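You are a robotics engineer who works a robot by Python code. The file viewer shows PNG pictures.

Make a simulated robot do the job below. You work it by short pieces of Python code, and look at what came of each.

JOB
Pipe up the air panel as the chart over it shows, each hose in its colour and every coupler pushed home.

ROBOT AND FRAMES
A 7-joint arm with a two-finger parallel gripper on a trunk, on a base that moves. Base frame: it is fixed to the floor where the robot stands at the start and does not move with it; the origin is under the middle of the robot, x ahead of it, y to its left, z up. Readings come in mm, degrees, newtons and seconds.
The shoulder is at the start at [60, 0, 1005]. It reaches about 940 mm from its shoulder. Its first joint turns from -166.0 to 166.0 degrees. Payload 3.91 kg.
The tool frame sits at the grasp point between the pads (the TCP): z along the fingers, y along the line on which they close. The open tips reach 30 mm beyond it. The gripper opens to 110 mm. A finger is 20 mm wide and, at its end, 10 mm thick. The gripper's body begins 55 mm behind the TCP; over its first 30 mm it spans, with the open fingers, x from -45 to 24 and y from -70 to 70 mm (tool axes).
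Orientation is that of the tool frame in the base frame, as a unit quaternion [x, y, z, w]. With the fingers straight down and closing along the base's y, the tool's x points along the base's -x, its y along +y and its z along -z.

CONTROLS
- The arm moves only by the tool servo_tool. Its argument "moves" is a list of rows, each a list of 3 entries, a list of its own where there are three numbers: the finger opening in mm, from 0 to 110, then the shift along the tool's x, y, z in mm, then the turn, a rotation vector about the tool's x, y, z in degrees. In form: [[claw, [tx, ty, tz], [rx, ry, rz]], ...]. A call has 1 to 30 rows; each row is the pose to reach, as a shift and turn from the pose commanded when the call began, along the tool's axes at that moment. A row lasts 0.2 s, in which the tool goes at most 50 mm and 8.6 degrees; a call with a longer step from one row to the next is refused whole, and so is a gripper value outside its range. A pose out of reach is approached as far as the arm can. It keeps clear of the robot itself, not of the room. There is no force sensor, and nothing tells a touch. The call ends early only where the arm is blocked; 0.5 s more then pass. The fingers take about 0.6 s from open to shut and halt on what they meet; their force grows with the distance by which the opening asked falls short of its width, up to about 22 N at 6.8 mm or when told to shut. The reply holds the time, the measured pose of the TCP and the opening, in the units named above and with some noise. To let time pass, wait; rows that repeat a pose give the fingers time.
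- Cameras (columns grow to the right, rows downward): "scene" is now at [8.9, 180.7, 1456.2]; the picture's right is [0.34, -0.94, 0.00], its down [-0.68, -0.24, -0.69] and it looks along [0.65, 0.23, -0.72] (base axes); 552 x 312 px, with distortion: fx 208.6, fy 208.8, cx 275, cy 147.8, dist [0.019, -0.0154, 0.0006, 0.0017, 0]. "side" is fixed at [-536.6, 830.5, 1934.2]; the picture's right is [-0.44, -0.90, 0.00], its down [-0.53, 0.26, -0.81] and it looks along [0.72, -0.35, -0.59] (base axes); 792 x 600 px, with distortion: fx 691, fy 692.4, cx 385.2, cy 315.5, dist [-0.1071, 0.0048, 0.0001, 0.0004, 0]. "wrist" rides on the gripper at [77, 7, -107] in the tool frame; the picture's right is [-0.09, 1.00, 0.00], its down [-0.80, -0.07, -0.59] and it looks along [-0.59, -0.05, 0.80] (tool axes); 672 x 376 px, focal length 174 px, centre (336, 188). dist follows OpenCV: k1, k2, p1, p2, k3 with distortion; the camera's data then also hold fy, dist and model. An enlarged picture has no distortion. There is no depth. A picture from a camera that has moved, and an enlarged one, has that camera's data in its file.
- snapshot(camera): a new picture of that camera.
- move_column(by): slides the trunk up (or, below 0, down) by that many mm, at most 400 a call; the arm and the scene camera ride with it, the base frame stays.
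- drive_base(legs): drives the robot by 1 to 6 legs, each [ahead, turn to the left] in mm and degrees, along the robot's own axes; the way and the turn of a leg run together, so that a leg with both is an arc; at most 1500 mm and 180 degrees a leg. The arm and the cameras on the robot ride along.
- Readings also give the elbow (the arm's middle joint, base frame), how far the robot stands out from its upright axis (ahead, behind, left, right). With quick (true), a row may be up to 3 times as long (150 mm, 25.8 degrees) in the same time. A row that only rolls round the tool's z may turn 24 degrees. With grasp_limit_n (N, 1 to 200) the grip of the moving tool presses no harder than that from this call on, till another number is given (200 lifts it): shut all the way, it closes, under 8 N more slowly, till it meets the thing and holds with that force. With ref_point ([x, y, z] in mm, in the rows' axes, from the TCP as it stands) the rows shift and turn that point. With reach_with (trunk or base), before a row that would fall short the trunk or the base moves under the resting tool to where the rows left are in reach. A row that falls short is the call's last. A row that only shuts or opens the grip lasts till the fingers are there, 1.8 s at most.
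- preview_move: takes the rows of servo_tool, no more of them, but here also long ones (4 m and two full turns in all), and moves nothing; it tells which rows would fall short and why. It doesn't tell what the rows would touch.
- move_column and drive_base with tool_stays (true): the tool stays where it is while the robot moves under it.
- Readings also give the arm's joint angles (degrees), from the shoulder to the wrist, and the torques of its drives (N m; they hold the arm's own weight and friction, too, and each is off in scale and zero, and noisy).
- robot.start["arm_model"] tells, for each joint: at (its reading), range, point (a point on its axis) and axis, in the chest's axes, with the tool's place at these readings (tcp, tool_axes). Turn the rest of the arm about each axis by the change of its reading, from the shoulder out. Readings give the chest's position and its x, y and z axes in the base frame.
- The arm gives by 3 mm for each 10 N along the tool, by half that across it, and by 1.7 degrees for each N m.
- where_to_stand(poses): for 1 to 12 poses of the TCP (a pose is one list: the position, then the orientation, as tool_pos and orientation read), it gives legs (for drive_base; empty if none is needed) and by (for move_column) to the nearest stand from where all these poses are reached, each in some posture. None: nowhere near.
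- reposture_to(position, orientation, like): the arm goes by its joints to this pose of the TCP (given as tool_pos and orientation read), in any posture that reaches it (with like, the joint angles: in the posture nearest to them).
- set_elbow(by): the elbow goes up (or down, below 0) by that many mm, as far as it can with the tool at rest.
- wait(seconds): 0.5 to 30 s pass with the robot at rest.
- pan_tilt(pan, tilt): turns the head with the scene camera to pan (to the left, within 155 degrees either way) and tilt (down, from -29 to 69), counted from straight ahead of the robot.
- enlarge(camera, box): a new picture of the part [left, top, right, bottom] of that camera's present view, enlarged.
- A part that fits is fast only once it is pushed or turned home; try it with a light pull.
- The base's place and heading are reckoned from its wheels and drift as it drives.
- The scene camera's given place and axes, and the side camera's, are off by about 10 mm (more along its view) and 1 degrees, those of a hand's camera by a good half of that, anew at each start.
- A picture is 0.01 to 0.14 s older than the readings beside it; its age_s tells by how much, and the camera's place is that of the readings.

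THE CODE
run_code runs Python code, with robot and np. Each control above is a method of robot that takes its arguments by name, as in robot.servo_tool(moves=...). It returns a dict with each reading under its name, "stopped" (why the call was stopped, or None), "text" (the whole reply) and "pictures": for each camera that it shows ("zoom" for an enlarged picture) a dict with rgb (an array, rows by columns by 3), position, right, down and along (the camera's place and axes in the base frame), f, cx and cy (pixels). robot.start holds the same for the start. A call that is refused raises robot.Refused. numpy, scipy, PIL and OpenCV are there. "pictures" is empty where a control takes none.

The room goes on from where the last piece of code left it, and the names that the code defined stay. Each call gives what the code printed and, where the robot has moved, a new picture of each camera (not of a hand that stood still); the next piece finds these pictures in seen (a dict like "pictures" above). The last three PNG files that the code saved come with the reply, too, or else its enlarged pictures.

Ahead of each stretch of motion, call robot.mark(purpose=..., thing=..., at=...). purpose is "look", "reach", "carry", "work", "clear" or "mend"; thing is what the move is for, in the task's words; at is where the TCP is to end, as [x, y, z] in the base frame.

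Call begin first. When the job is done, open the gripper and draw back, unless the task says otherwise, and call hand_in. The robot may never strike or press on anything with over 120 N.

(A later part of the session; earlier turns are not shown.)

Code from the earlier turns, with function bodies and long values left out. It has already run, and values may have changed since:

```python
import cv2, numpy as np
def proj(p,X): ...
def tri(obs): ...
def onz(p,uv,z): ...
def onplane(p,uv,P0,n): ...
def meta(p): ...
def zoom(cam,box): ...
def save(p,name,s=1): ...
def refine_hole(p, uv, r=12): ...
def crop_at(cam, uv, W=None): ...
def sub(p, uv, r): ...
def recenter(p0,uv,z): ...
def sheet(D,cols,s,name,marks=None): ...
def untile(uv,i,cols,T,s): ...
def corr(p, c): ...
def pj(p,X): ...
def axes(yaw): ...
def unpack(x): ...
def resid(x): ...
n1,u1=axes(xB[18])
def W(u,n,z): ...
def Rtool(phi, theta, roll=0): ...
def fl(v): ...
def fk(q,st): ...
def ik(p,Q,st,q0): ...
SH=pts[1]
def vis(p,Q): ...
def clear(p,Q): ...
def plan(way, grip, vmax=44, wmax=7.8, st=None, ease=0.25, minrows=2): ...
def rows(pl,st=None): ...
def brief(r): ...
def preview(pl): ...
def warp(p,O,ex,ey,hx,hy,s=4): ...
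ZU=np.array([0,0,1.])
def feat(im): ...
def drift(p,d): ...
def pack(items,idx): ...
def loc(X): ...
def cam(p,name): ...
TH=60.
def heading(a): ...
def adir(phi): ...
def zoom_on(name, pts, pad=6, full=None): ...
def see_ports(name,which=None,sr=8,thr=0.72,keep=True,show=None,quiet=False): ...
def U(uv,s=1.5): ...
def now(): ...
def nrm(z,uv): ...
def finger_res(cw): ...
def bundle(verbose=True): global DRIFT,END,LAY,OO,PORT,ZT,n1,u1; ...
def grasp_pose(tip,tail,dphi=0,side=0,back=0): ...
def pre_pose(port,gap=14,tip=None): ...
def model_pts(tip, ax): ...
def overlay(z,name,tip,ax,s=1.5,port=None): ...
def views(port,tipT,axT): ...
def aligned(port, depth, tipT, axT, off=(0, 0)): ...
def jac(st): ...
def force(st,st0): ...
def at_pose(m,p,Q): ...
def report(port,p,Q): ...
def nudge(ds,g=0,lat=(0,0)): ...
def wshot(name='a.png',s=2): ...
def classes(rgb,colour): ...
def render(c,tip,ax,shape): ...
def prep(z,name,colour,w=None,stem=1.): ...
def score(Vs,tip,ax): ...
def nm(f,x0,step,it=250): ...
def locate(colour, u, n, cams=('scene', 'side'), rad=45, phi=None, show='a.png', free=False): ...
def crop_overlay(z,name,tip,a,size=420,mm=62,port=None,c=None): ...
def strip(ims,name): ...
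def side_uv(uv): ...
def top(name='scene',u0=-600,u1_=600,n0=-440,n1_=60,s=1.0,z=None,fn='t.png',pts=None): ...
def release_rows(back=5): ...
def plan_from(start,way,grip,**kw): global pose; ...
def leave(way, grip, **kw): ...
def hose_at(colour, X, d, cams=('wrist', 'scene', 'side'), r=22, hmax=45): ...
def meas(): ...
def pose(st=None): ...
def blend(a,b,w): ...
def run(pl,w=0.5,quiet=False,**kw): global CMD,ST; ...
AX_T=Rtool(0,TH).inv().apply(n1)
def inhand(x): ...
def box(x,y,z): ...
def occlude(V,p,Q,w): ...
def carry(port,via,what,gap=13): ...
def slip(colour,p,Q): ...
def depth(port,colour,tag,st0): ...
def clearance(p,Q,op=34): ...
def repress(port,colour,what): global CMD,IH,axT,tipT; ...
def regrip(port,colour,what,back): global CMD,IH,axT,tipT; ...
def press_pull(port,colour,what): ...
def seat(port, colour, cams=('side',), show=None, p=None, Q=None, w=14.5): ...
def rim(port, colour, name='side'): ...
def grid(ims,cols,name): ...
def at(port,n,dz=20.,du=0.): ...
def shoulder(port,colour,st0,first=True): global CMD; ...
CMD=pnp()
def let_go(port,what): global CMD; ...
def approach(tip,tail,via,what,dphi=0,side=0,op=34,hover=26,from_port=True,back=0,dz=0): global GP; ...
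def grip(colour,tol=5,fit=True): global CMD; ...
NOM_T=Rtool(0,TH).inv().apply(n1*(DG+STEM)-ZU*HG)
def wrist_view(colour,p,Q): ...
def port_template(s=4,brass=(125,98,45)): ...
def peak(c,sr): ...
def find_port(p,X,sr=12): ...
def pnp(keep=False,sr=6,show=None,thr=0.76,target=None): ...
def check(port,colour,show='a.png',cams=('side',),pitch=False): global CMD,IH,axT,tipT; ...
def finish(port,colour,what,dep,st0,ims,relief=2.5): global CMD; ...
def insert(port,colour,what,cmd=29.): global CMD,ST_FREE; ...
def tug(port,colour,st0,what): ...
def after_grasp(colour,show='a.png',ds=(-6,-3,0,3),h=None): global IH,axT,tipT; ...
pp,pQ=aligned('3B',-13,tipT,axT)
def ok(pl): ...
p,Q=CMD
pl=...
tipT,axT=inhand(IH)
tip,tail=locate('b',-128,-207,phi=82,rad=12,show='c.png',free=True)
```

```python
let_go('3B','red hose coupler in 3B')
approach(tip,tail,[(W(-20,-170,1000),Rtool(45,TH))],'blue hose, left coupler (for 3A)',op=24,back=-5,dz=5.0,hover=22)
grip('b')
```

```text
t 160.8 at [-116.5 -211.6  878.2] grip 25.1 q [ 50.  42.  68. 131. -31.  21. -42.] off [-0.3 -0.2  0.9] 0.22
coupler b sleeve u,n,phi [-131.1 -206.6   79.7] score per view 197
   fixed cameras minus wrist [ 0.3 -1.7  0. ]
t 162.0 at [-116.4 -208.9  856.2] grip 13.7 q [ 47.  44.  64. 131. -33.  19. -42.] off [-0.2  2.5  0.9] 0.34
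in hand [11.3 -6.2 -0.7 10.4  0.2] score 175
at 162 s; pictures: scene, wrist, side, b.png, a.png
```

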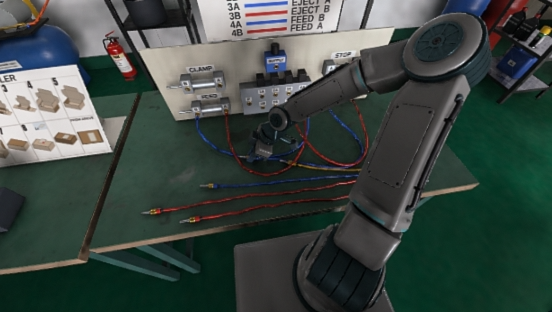

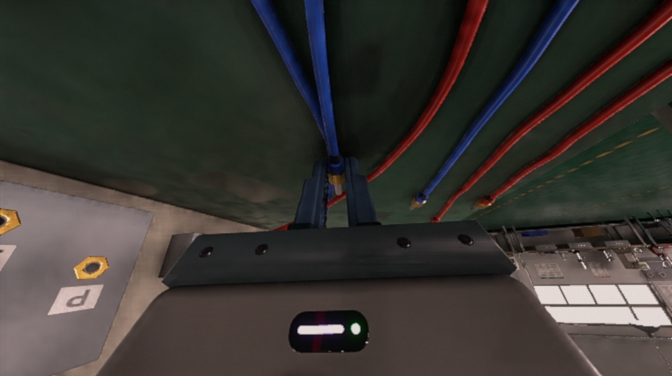

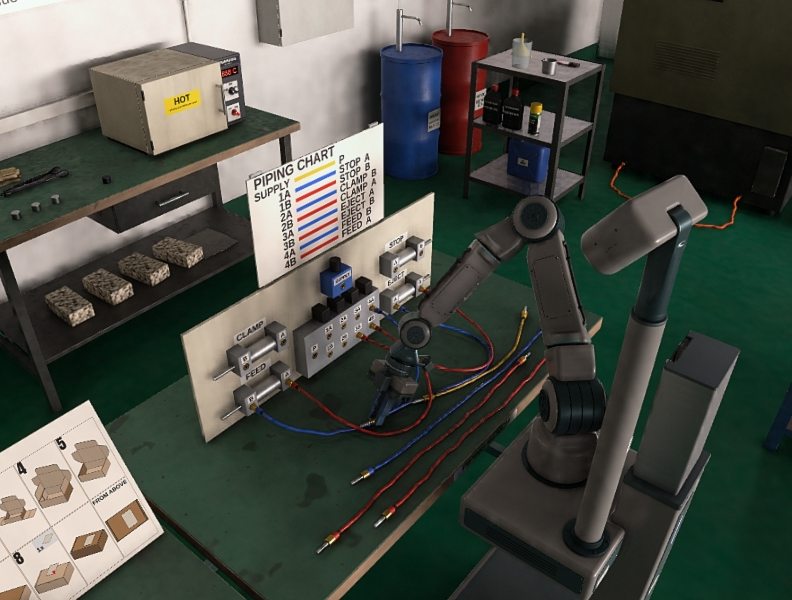

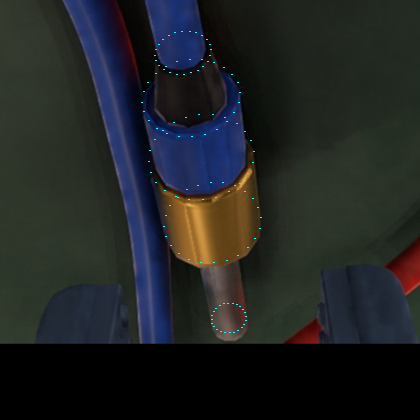

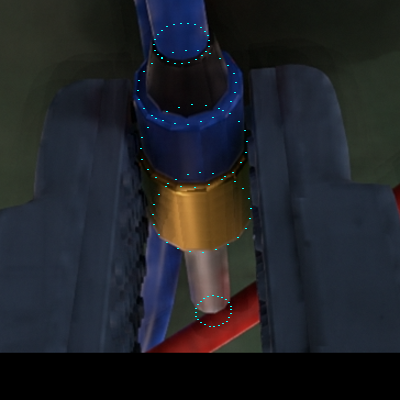

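```python
def refit(colour,p,Q,cams=('side','scene'),show='a.png',starts=((-4,0,0,0,0),(-4,-4,0,5,0),(0,0,0,5,0)),port=None):
    global IH,tipT,axT
    Vs=[wrist_view(colour,p,Q)]; tip=p+Q.apply(NOM_T); ax=Q.apply(AX_T)
    for c in cams:
        V=prep(zoom_on(c,np.array([tip,tip-ax*66]),4),c,colour,stem=0.); V['S'][...,5]*=.3; occlude(V,p,Q,14.5); Vs.append(V)
    def f(x):
        t,a=inhand(x); return -score(Vs,p+Q.apply(t),Q.apply(a))+(x[2]/.6)**2+(x[3]/8)**2+(x[4]/3)**2
    x,s_=max((nm(f,s,[2,1.5,.3,2,1.],400) for s in starts),key=lambda r:r[1]); IH=x; tipT,axT=inhand(x); print('in hand',x,'score',round(s_))
    strip([crop_overlay(V['z'],V['name'],p+Q.apply(tipT),Q.apply(axT),400,34 if V['name']=='wrist' else 50,port,V['c']) for V in Vs],show)
refit('b',*blend(CMD,meas(),.3))
```

```text
in hand [-3.6  0.9  0.4  2.9  1.1] score 161
at 162 s; pictures: a.png
```

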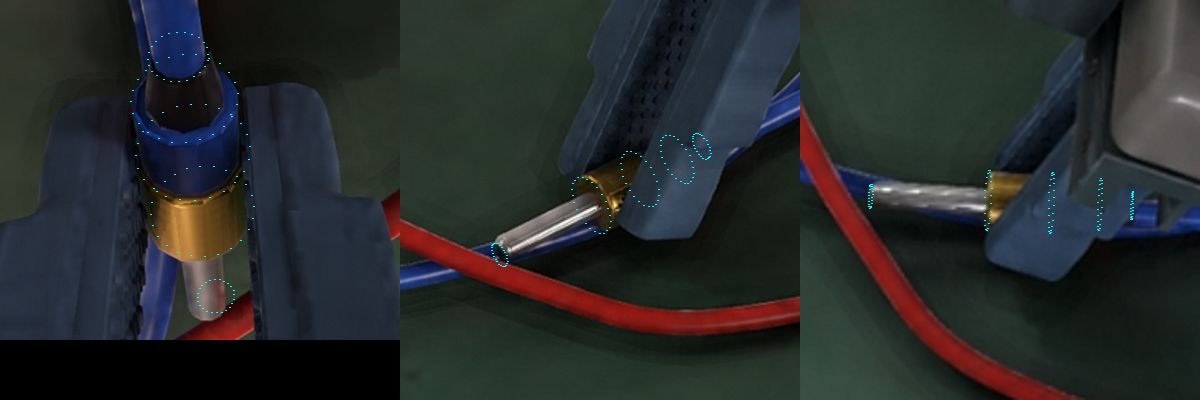

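```python
IH[3]=5.; IH[4]=0.3; IH[2]=0; tipT,axT=inhand(IH)
p,Q=CMD; pp,pQ=aligned('3A',-13,tipT,axT)
pl=plan([(p+ZU*40+u1*18,Q),(W(-35,-215,965),Rtool(50,64)),(W(45,-170,975),Rtool(8,64)),(pp-n1*35+ZU*4,pQ),(pp,pQ)],0,vmax=38)
if ok(pl):
    robot.mark(purpose='carry',thing='blue hose coupler to 3A',at=fl(pp)); run(pl); check('3A','b',pitch=True)
```

```text
15 rows: every row is in reach | clearance ('valve', 43.5) | wrist from shoulder [356, 466]
t 165.5 at [ 53.7 -63.9 952.6] grip 13.6 q [ 35.  24.  38. 113. -34.  26.  26.] off [1.6 1.4 2.2] 0.41
pnp ['P', '1A', '2A', '3A', '1B', '2B', 'CLA', 'STB'] shift [-1.1 -1.1 -1.2] rms 0.05
in hand [-3.6  0.9  0.   5.   0.3] -> [-4.1  1.2 -0.1  4.2  0. ] score 141
tip rel 3A [  1.17 -13.19   0.7 ] axis [ 1.   99.99 -1.34]
at 165 s; pictures: scene, wrist, side, a.png
```

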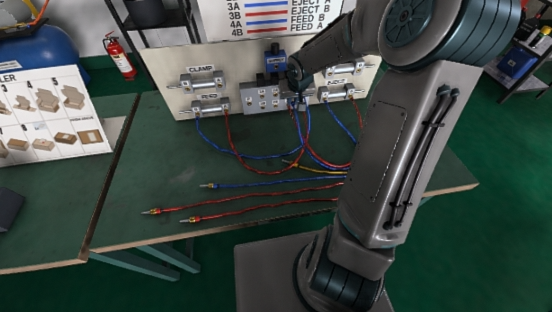

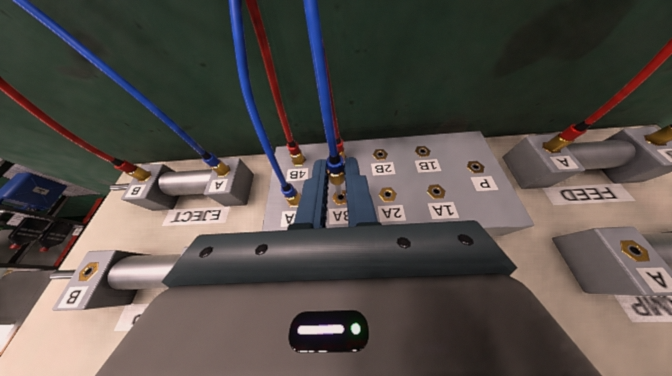

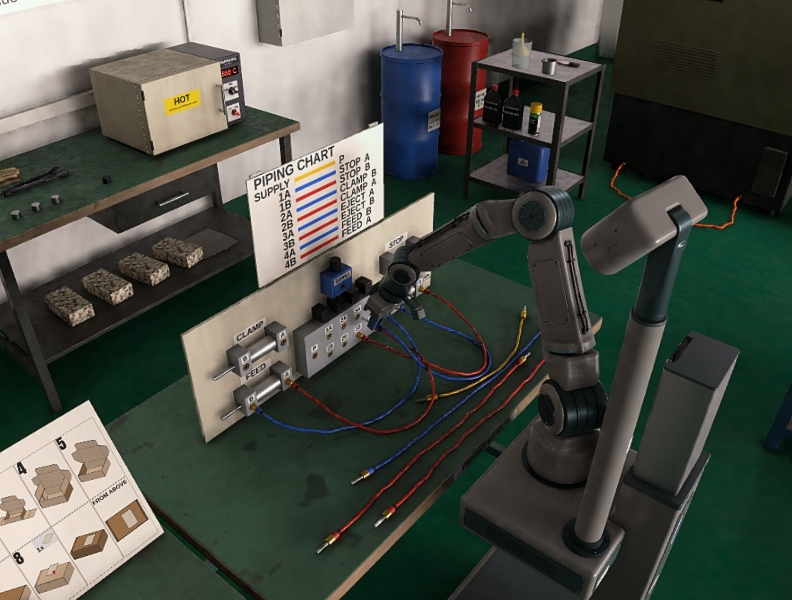

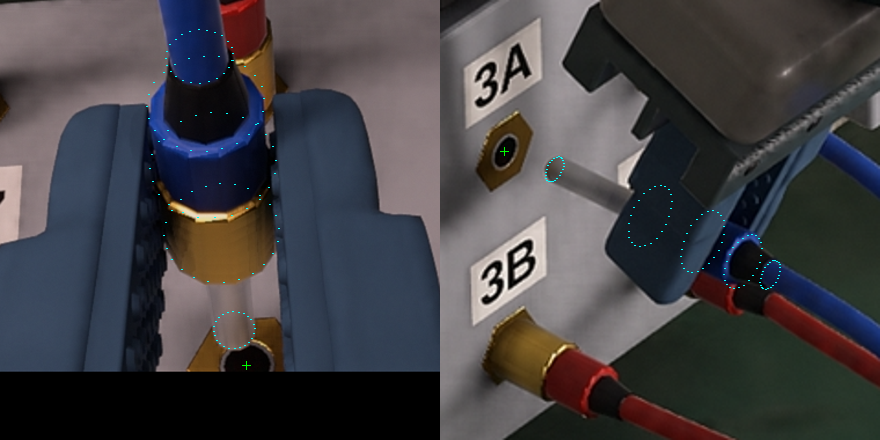

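```python
print(insert('3A','b','blue hose coupler into 3A',cmd=24))
top('side',-560,600,-440,-80,1.1)
```

```text
pnp ['P', '1A', '2A', '1B', '2B', 'STB'] shift [-1.8 -1.7 -0.1] rms 0.04
   entered tip [ 0.   9.3 -0.4] slip 0.3 force [-1.6  1.3  1.7]
pnp ['P', '1A', '2A', '1B', '2B', 'STA', 'STB'] shift [-0.9 -0.2 -0.6] rms 0.04
   pushed tip [-0.  19.2 -0.4] slip 0.3 force [-2.4  9.   2.8]
pnp ['P', '1A', '2A', '1B', '2B', 'STA', 'STB'] shift [-2.  -0.6 -0.4] rms 0.03
pnp ['P', '1A', '2A', '1B', '2B', 'CLA', 'STB'] shift [-1.2 -1.  -0.3] rms 0.04
   shoulder press: tcp [  0.  -51.2  19.7] force [ 1.2 20.8  1.3] grip 9.3 rim 17.27
   tug: force [ 0.7 -9.4  0.2] grip 5.1 rim 17.16
True
at 174 s; pictures: scene, wrist, side, a.png, t.png
```

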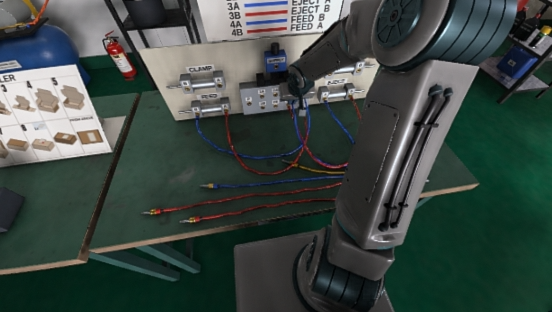

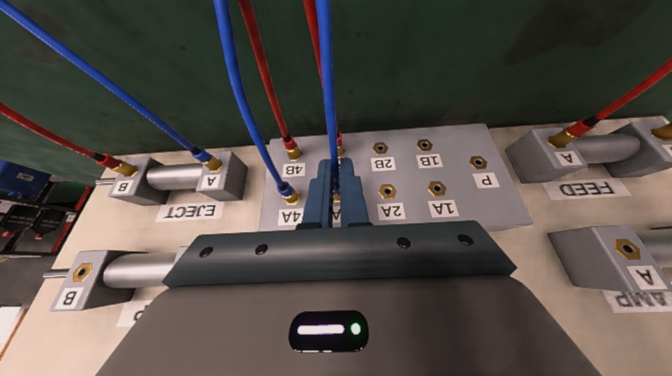

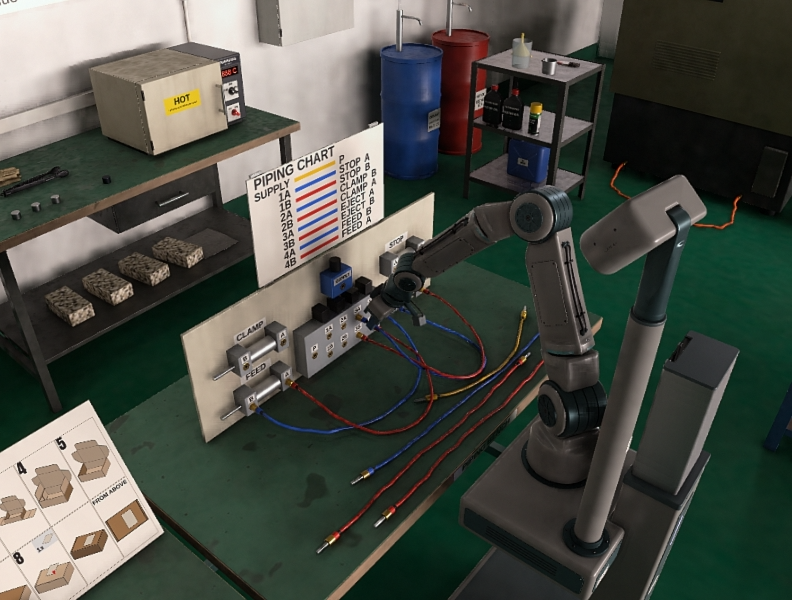

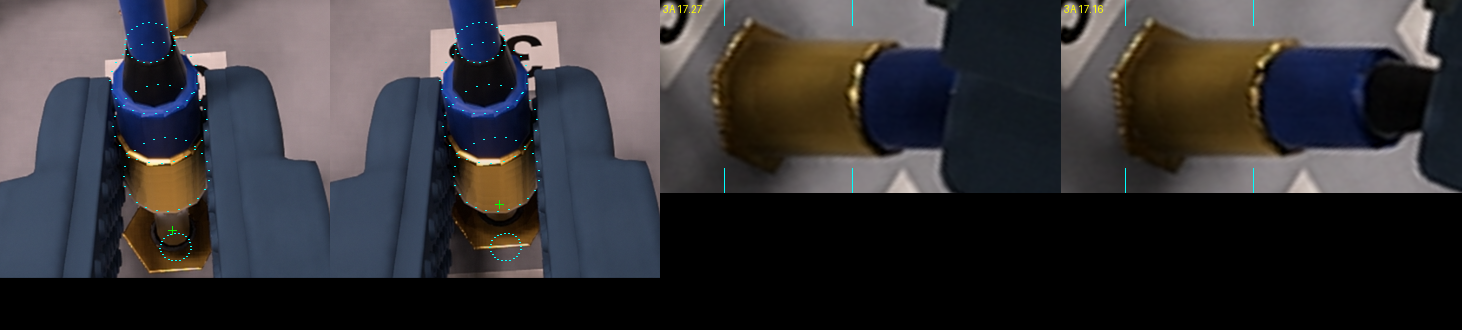

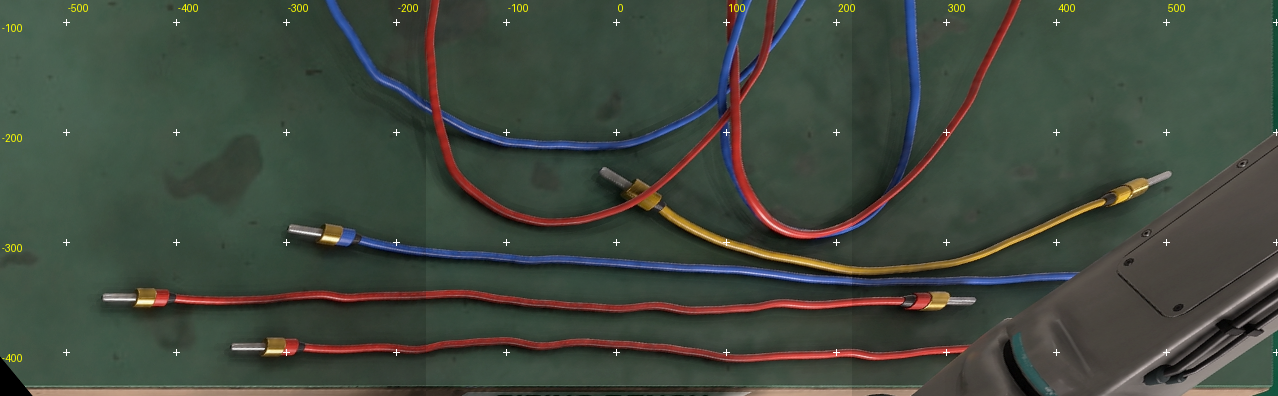

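```python
def approach(tip,tail,via,what,dphi=0,side=0,op=34,hover=26,from_port=True,back=0,dz=0,port=None,held=None):
    global GP
    gp,gQ,gphi=grasp_pose(tip,tail,dphi,side,back); gp=gp+ZU*dz; GP=dict(dphi=dphi,side=side,op=op,tip=tip,tail=tail,what=what,back=back,dz=dz)
    def mk():
        p,Q=CMD; way=([(p-n1*12+ZU*60,Q)] if from_port else [])+via+[(gp+ZU*(hover+45),gQ),(gp+ZU*hover,gQ)]
        return plan(way,(26,op,.15,.6),vmax=45)
    assert ok(mk()+[(op,gp,gQ)])
    if port: let_go(port,held)
    robot.mark(purpose='reach',thing=what,at=fl(gp)); run(mk(),w=.7)
def carry(port,via,what,colour,gap=13,lift=55):
    p,Q=CMD; pp,pQ=aligned(port,-gap,tipT,axT); pl=plan([(p+ZU*lift,Q)]+via+[(pp-n1*40+ZU*6,pQ),(pp,pQ)],0,vmax=42)
    assert ok(pl); robot.mark(purpose='carry',thing=what,at=fl(pp)); run(pl); check(port,colour,pitch=True)
tip,tail=locate('r',-312,-395,phi=90,rad=12,show=None)
approach(tip,tail,[(W(-60,-200,1060),Rtool(45,TH)),(W(-280,-340,1010),Rtool(95,TH))],'red hose, left coupler (for 1B)',dphi=10,port='3A',held='blue hose coupler in 3A')
grip('r')
```

```text
coupler r sleeve u,n,phi [-314.1 -397.2   89.6] score per view 331
19 rows: every row is in reach | clearance ('valve', 42.7) | wrist from shoulder [308, 450]
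t 178.5 at [-293.2 -395.2  875.9] grip 34.5 q [ 11.  30.  63. 142. -19.   6. -37.] off [ 1.1 -0.1 -0.5] 0.37
coupler r sleeve u,n,phi [-314.  -395.1   90.1] score per view 221
   fixed cameras minus wrist [-0.  -2.1  0. ]
t 179.8 at [-292.9 -392.3  851.5] grip 13.7 q [  5.  32.  55. 142. -20.   1. -37.] off [1.4 2.8 1.2] 0.15
in hand [ 1.2 -1.2  0.1 -0.1 -1.9] score 154
at 180 s; pictures: scene, wrist, side, b.png, a.png
```

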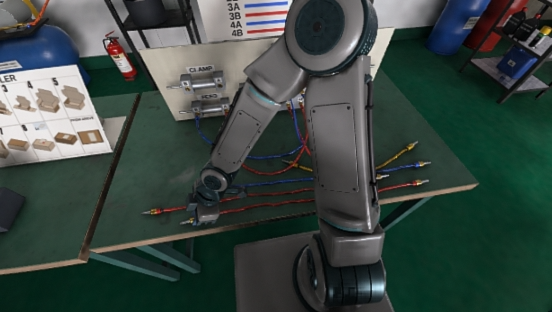

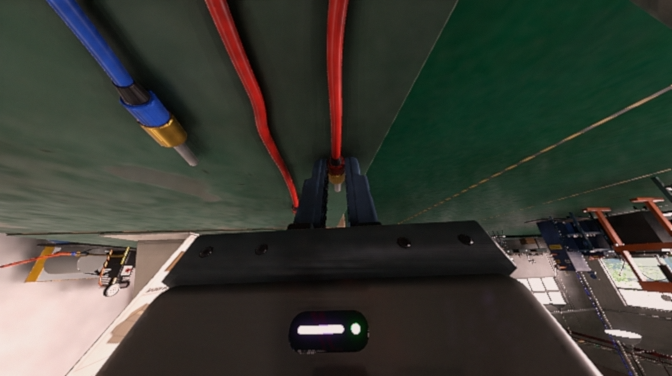

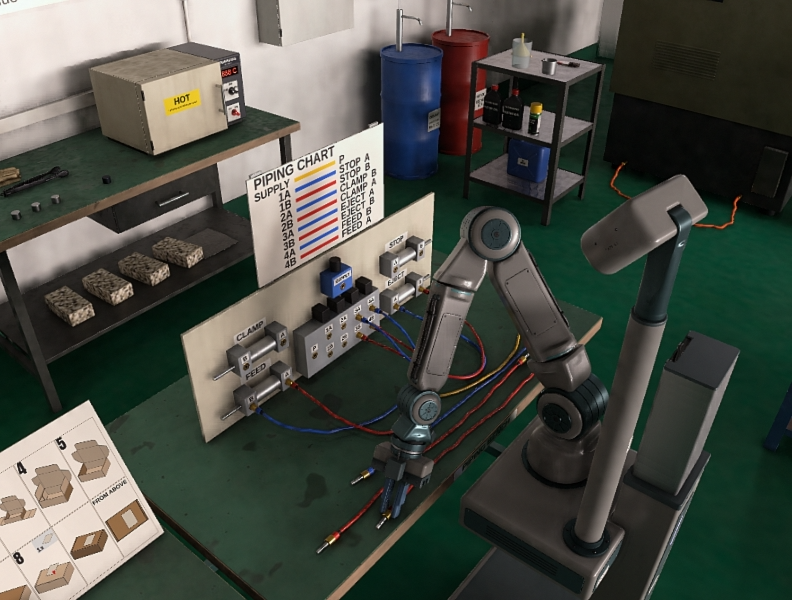

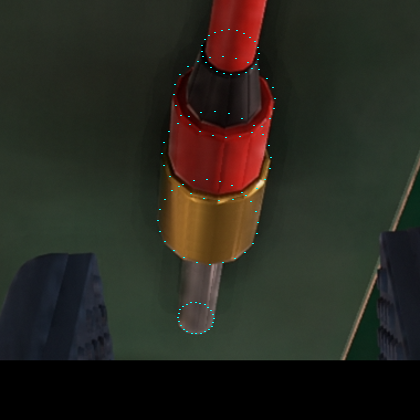

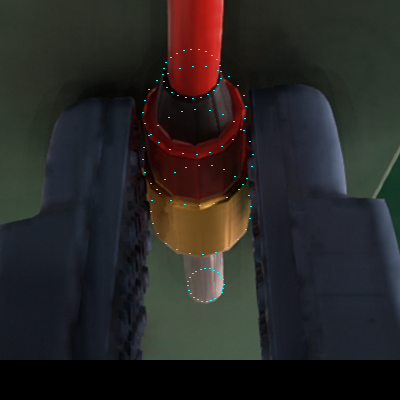

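```python
carry('1B',[(W(-255,-320,1030),Rtool(75,TH)),(W(-150,-170,1010),Rtool(25,TH))],'red hose coupler to 1B','r',lift=90)
```

```text
18 rows: every row is in reach | clearance ('valve', 48.3) | wrist from shoulder [310, 434]
t 183.9 at [-47.7 -71.8 894.6] grip 13.8 q [ -1.  25.   9. 119. -51.   9.  55.] off [ 3.7  0.5 -1. ] 0.19
pnp ['P', '1B', 'CLB', 'STA'] shift [-1.  -1.  -0.5] rms 0.04
in hand [ 1.2 -1.2  0.1 -0.1 -1.9] -> [ 1.1 -1.2 -0.1  0.4 -1.4] score 125
tip rel 1B [  2.68 -13.53  -1.08] axis [-0.65 99.99  0.82]
at 184 s; pictures: scene, wrist, side, a.png
```

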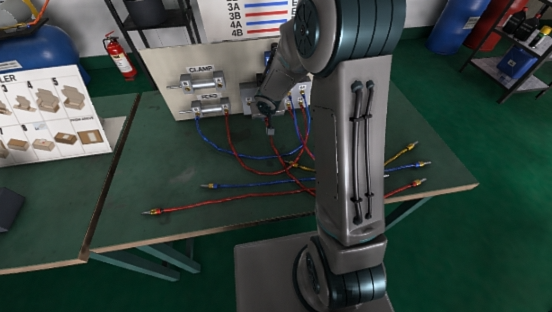

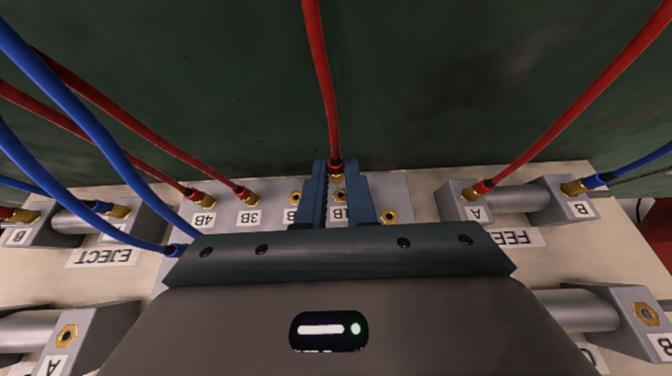

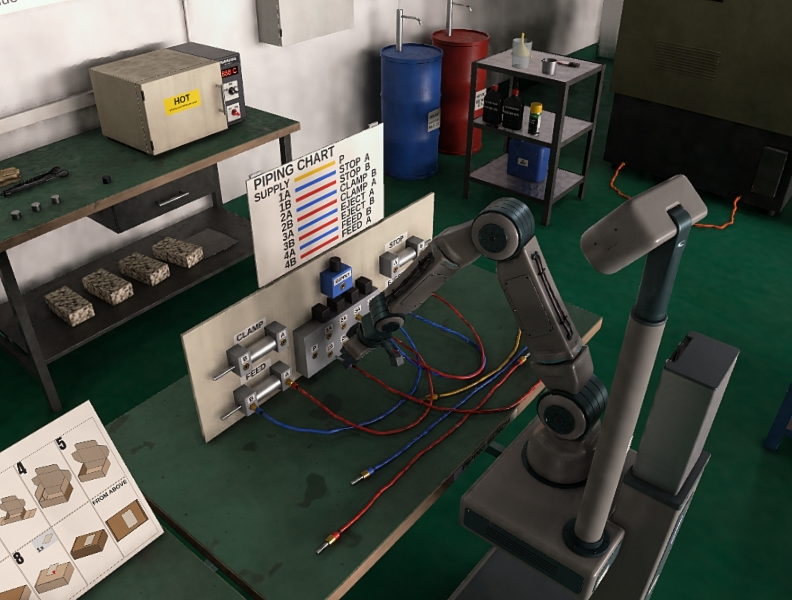

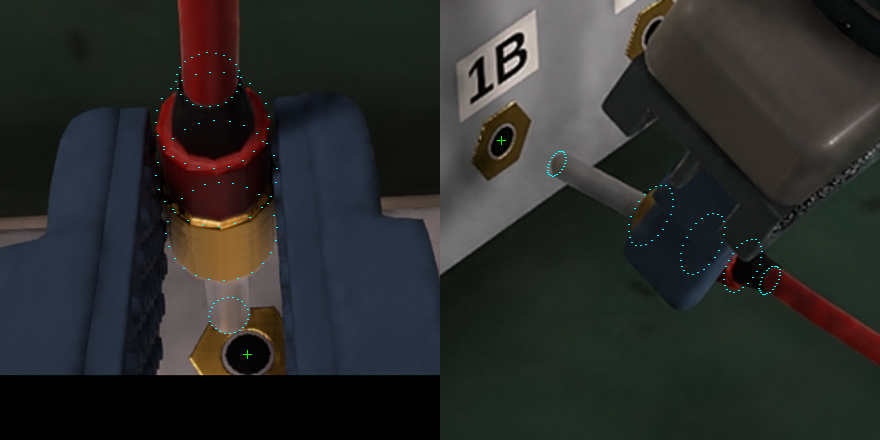

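```python
print(insert('1B','r','red hose coupler into 1B',cmd=24))
top('scene',150,600,-440,-180,1.6)
```

```text
pnp ['P', '2B', 'STA'] shift [ 0.1 -1.3 -1.1] rms 0.01
   entered tip [-0.3 10.7  0.7] slip 0.8 force [-2.5  2.   1.2]
pnp ['P', '2B'] shift [-1.2 -1.1 -1.2] rms 0.01
   pushed tip [-0.4 19.5 -0.7] slip -0.3 force [-5.  13.5  1.8]
pnp ['P', '2B'] shift [-1.4 -0.9 -1.4] rms 0.02
pnp ['P', '2B', 'STA'] shift [-1.3 -0.6 -1.1] rms 0.03
   shoulder press: tcp [ -0.2 -51.4  19.4] force [ 0.1 24.8 -0. ] grip 9.2 rim 16.52
   tug: force [ 0.6 -5.4  0.9] grip 4.9 rim 16.28
True
at 191 s; pictures: scene, wrist, side, a.png, t.png
```

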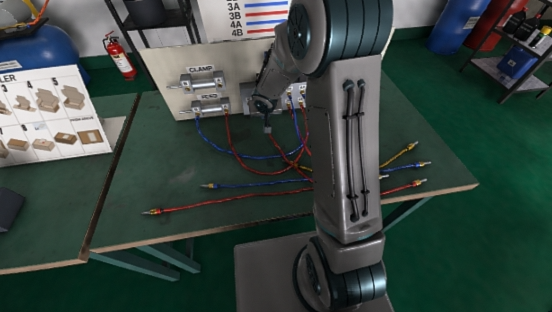

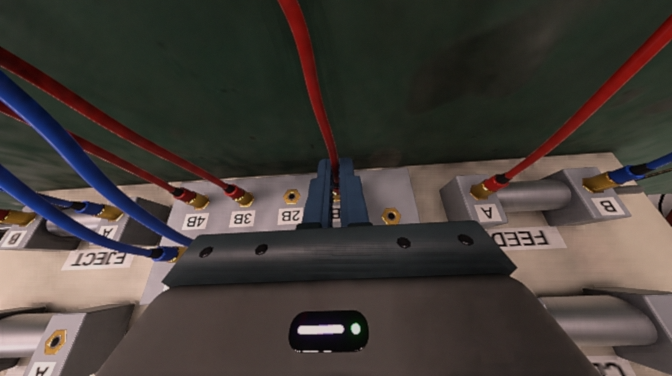

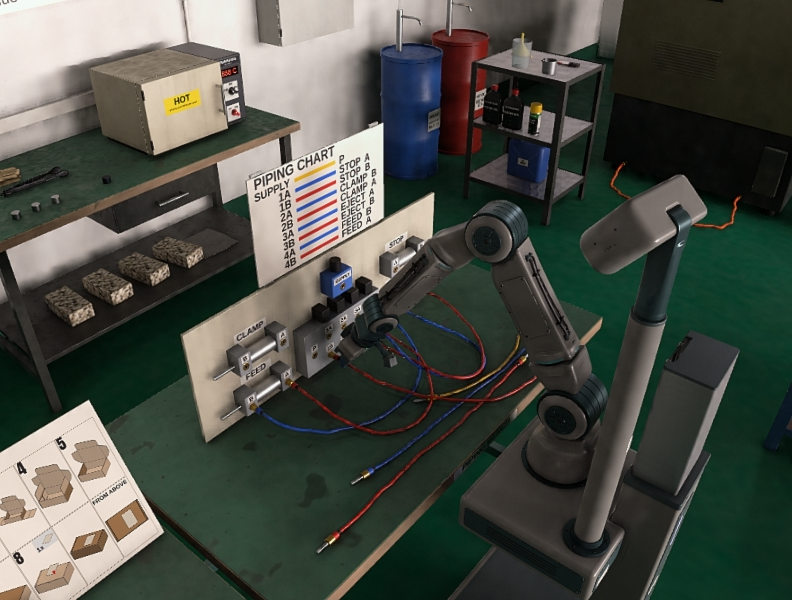

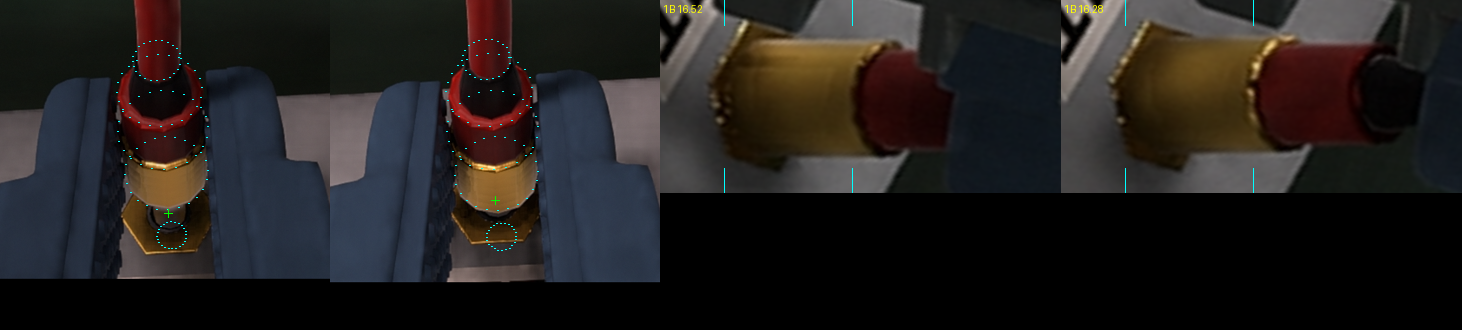

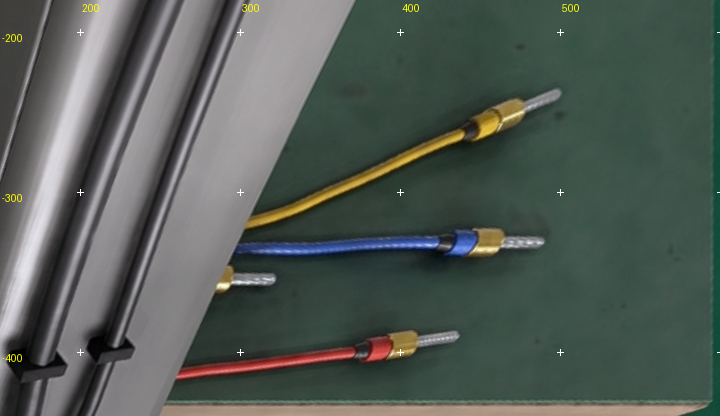

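```python
tip,tail=locate('r',398,-394,phi=-82,rad=12,cams=('scene',),show=None)
approach(tip,tail,[(W(80,-200,1060),Rtool(-35,TH)),(W(370,-350,1010),Rtool(-80,TH))],'red hose, right coupler (for STOP B)',dphi=-4,port='1B',held='red hose coupler in 1B')
grip('r')
print([(k,round(rim(k,c)[0],2)) for k,c in (('4B','r'),('3B','r'),('1B','r'),('4A','b'),('3A','b'),('FDA','r'),('FDB','b'),('EJA','b'),('EJB','r'))])
```

```text
coupler r sleeve u,n,phi [ 394.4 -397.   -80.7] score per view 316
19 rows: every row is in reach | clearance ('valve', 42.7) | wrist from shoulder [315, 442]
t 196.3 at [ 373.7 -401.3  877.9] grip 34.2 q [  36.   16.  -19.  141. -105.   10.  135.] off [-0.9 -2.   1.6] 0.33
coupler r sleeve u,n,phi [ 396.  -396.8  -82.2] score per view 212
   fixed cameras minus wrist [-1.6 -0.1  0. ]
t 197.6 at [ 376.6 -397.5  851.2] grip 13.3 q [  44.   21.  -10.  141. -120.   14.  151.] off [2.  1.8 0.9] 0.11
in hand [-0.7 -1.  -0.1  0.4  0.2] score 112
[('4B', np.float64(16.56)), ('3B', np.float64(17.0)), ('1B', np.float64(16.74)), ('4A', np.float64(17.4)), ('3A', np.float64(17.41)), ('FDA', np.float64(17.23)), ('FDB', np.float64(18.01)), ('EJA', np.float64(17.1)), ('EJB', np.float64(16.77))]
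at 198 s; pictures: scene, wrist, side, b.png, a.png
```

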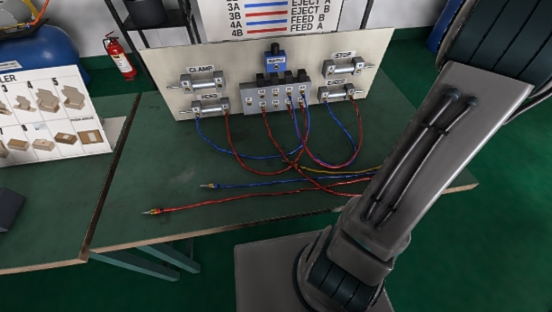

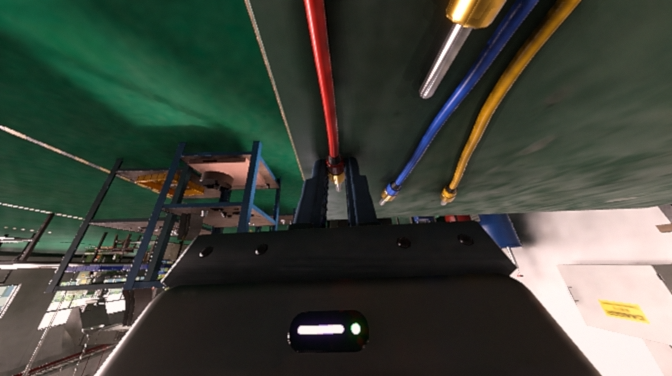

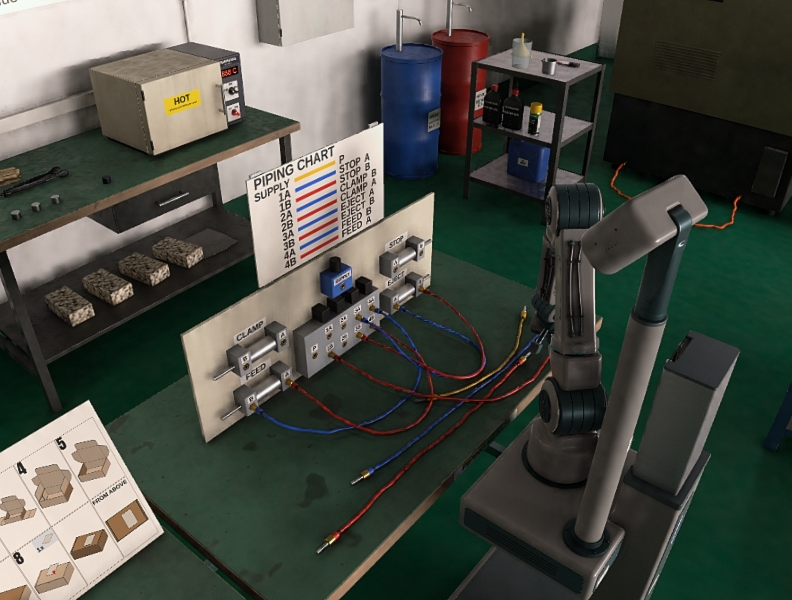

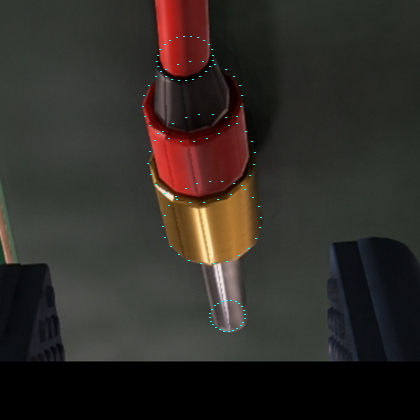

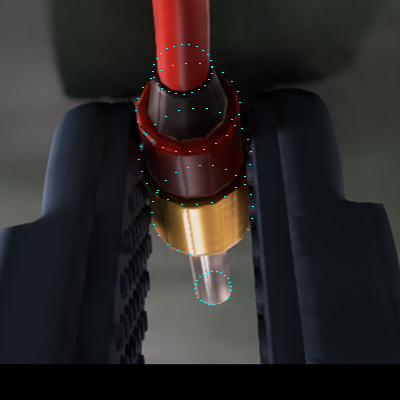

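```python
carry('STB',[(W(375,-320,1030),Rtool(-60,TH)),(W(325,-190,1045),Rtool(-15,TH))],'red hose coupler to STOP B','r',lift=90)
```

```text
16 rows: every row is in reach | clearance ('cylR', 46.6) | wrist from shoulder [317, 551]
t 202.1 at [ 316.7  -68.8 1019.6] grip 13.3 q [ 44.  26.  13.  94.  16.  38. -44.] off [3.1 1.3 0.7] 0.25
pnp ['1A', '2A', '2B', 'STA'] shift [-0.1 -0.2  0.2] rms 0.05
in hand [-0.7 -1.  -0.1  0.4  0.2] -> [-2.1 -0.7 -0.1  0.6  0.3] score 135
tip rel STB [  2.73 -13.4    1.05] axis [ -0.37 100.    -0.18]
at 202 s; pictures: scene, wrist, side, a.png
```

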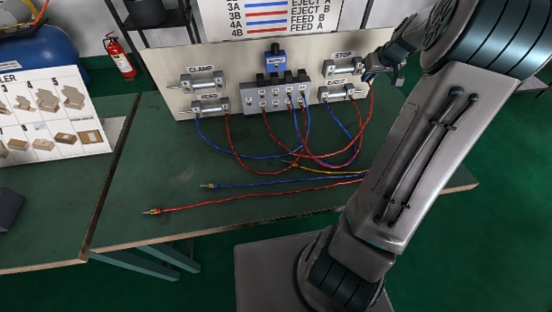

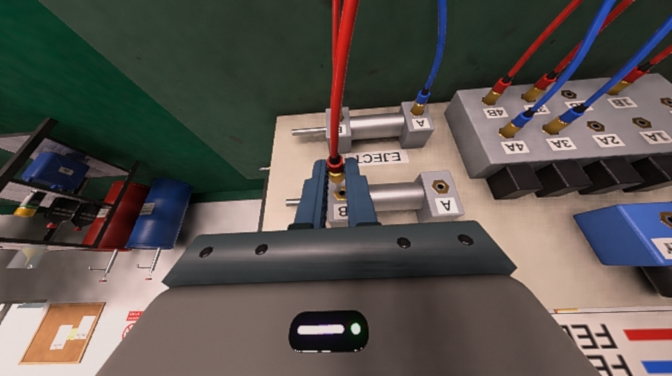

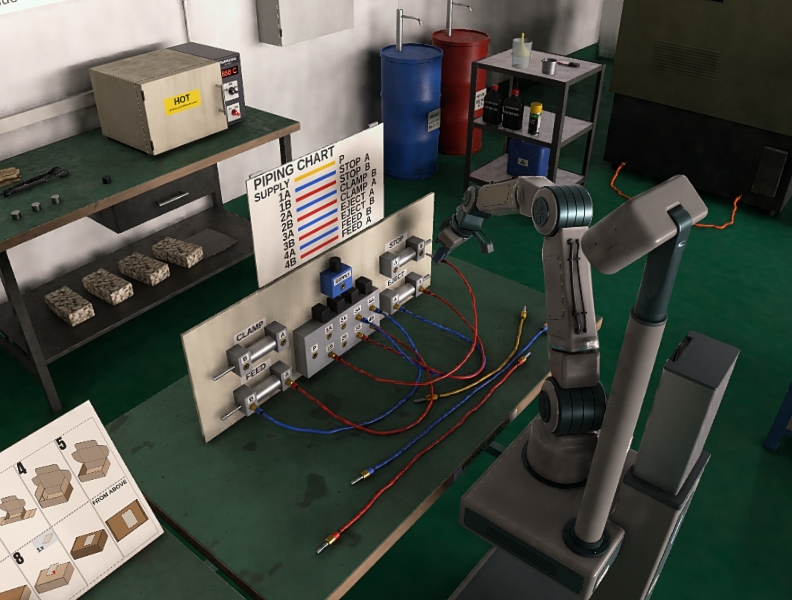

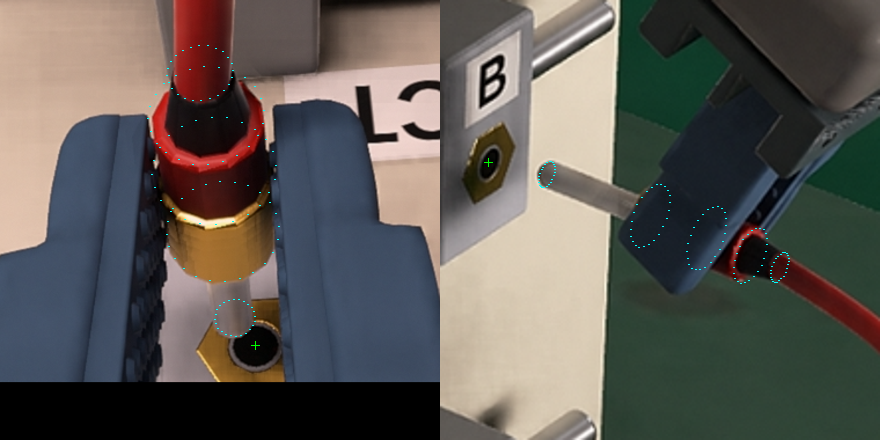

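```python
print(insert('STB','r','red hose coupler into STOP B',cmd=24))
top('side',100,520,-440,-220,2)
```

```text
pnp ['2A', '2B', 'STA'] shift [-1.1 -1.2 -0.8] rms 0.03
   entered tip [-0.3  9.2 -0.9] slip -0.2 force [ 0.7 -1.3  1.6]
pnp ['2A', '2B', 'STA'] shift [-0.7 -0.8 -0.2] rms 0.03
   pushed tip [ 0.  18.3 -1.2] slip -0.2 force [1.1 9.3 1.5]
pnp ['2A', '2B', 'STA'] shift [-0.7 -0.5  0.3] rms 0.03
pnp ['2A', '2B', 'STA'] shift [ 0.1 -0.9 -0.1] rms 0.03
   shoulder press: tcp [  0.4 -51.7  21.7] force [ 1.3 20.8  0.2] grip 8.8 rim 16.96
   tug: force [-2.4 -6.8  1.5] grip 5.6 rim 16.72
True
at 215 s; pictures: scene, wrist, side, a.png, t.png
```

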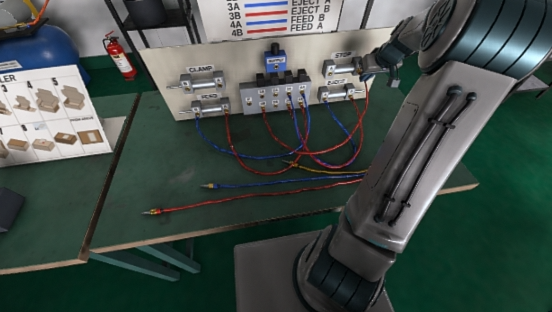

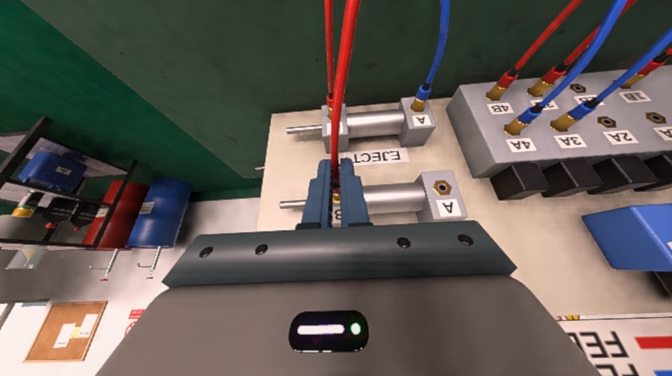

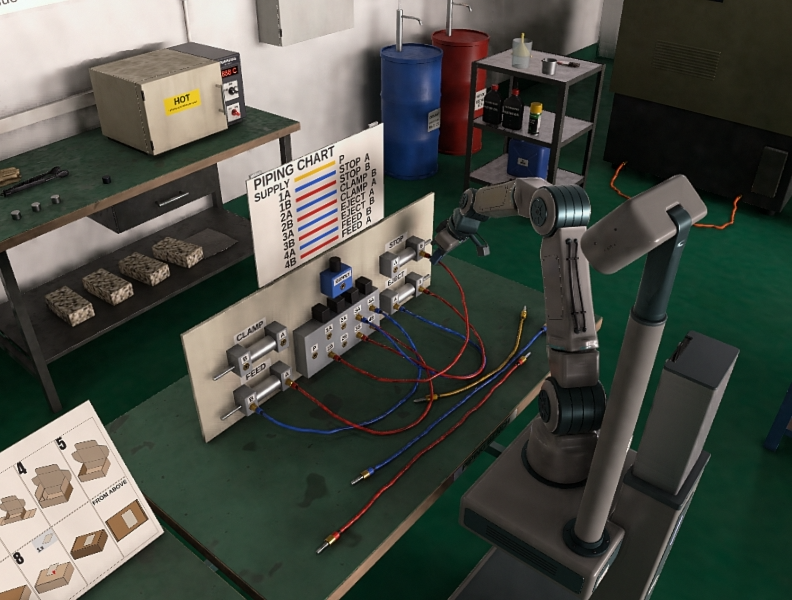

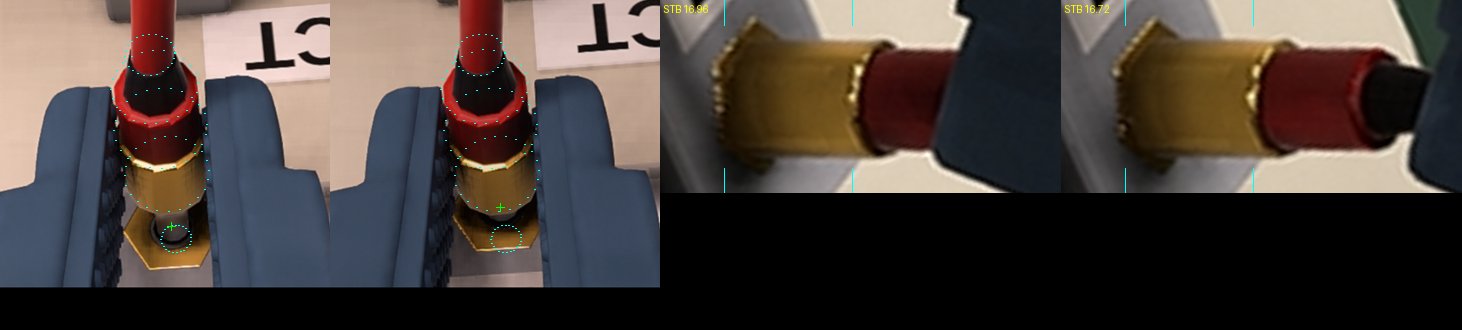

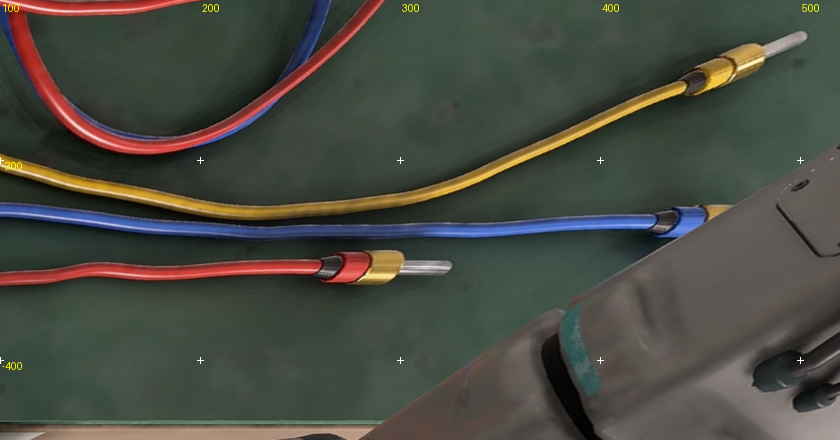

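```python
tip,tail=locate('r',288,-355,phi=-90,rad=12,cams=('side',),show=None)
approach(tip,tail,[(W(300,-230,1080),Rtool(-45,TH)),(W(275,-345,1000),Rtool(-90,TH))],'red hose, right coupler (for 2B)',dphi=-3,side=-2,op=23,dz=1.0,back=-2,port='STB',held='red hose coupler in STOP B')
grip('r')
```

```text
coupler r sleeve u,n,phi [ 281.5 -355.4  -90.1] score per view 251
18 rows: every row is in reach | clearance ('cylR', 42.9) | wrist from shoulder [284, 556]
t 219.5 at [ 259.8 -356.9  876. ] grip 23.7 q [ 32.  13.   4. 146. -77.  28. 136.] off [-3.6 -0.1 -1.3] 0.29
coupler r sleeve u,n,phi [ 282.4 -354.8  -91.3] score per view 210
   fixed cameras minus wrist [-0.9 -0.5  0. ]
t 220.9 at [ 263.8 -356.6  856. ] grip 13.6 q [ 32.  17.   2. 146. -86.  27. 146.] off [0.4 0.2 4.6] 0.6
in hand [-4.2 -4.3  0.   0.   1.4] score 125
at 221 s; pictures: scene, wrist, side, b.png, a.png
```

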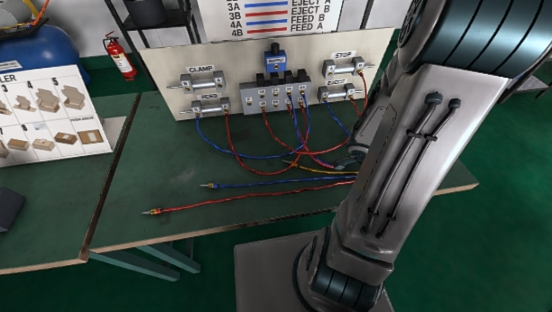

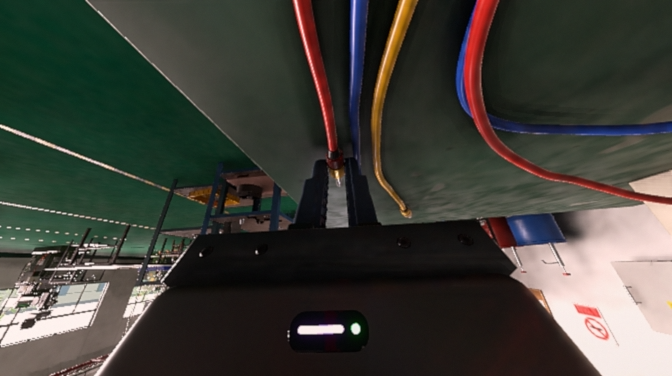

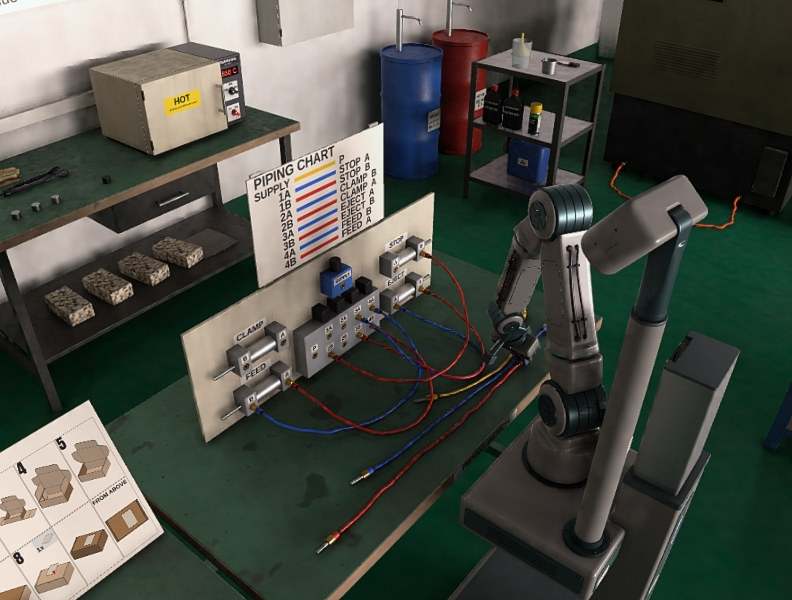

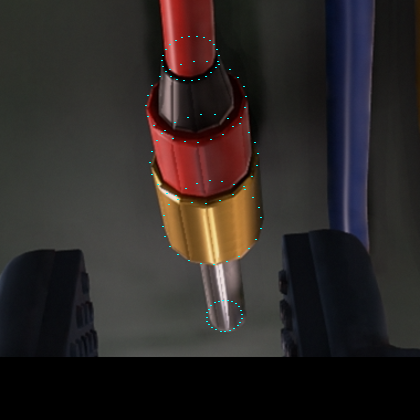

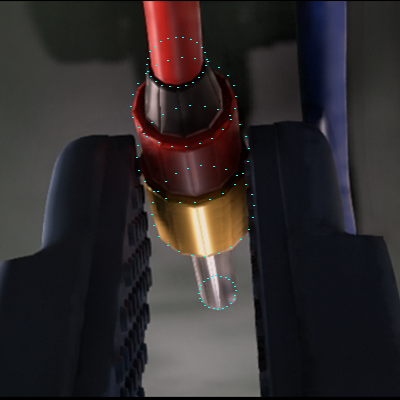

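```python
IH[1]=-5.3; IH[0]=-2.4; tipT,axT=inhand(IH); CMD=(CMD[0]-ZU*1.3,CMD[1])
carry('2B',[(W(190,-300,1040),Rtool(-65,68)),(W(20,-190,1000),Rtool(-12,64))],'red hose coupler to 2B','r',lift=110)
```

```text
18 rows: every row is in reach | clearance ('valve', 44.7) | wrist from shoulder [286, 434]
t 224.9 at [  2.9 -65.5 901.6] grip 13.5 q [  3.  24.   7. 119. -35.   9.  37.] off [3.2 3.1 1.8] 0.43
pnp ['P', 'CLA'] shift [-0.8 -1.4 -0.1] rms 0.03
in hand [-2.4 -5.3  0.   0.   1.4] -> [-3.6 -4.8 -0.1  1.4  1.2] score 173
tip rel 2B [  2.77 -12.65   3.16] axis [ 0.68 99.98  2.04]
at 225 s; pictures: scene, wrist, side, a.png
```

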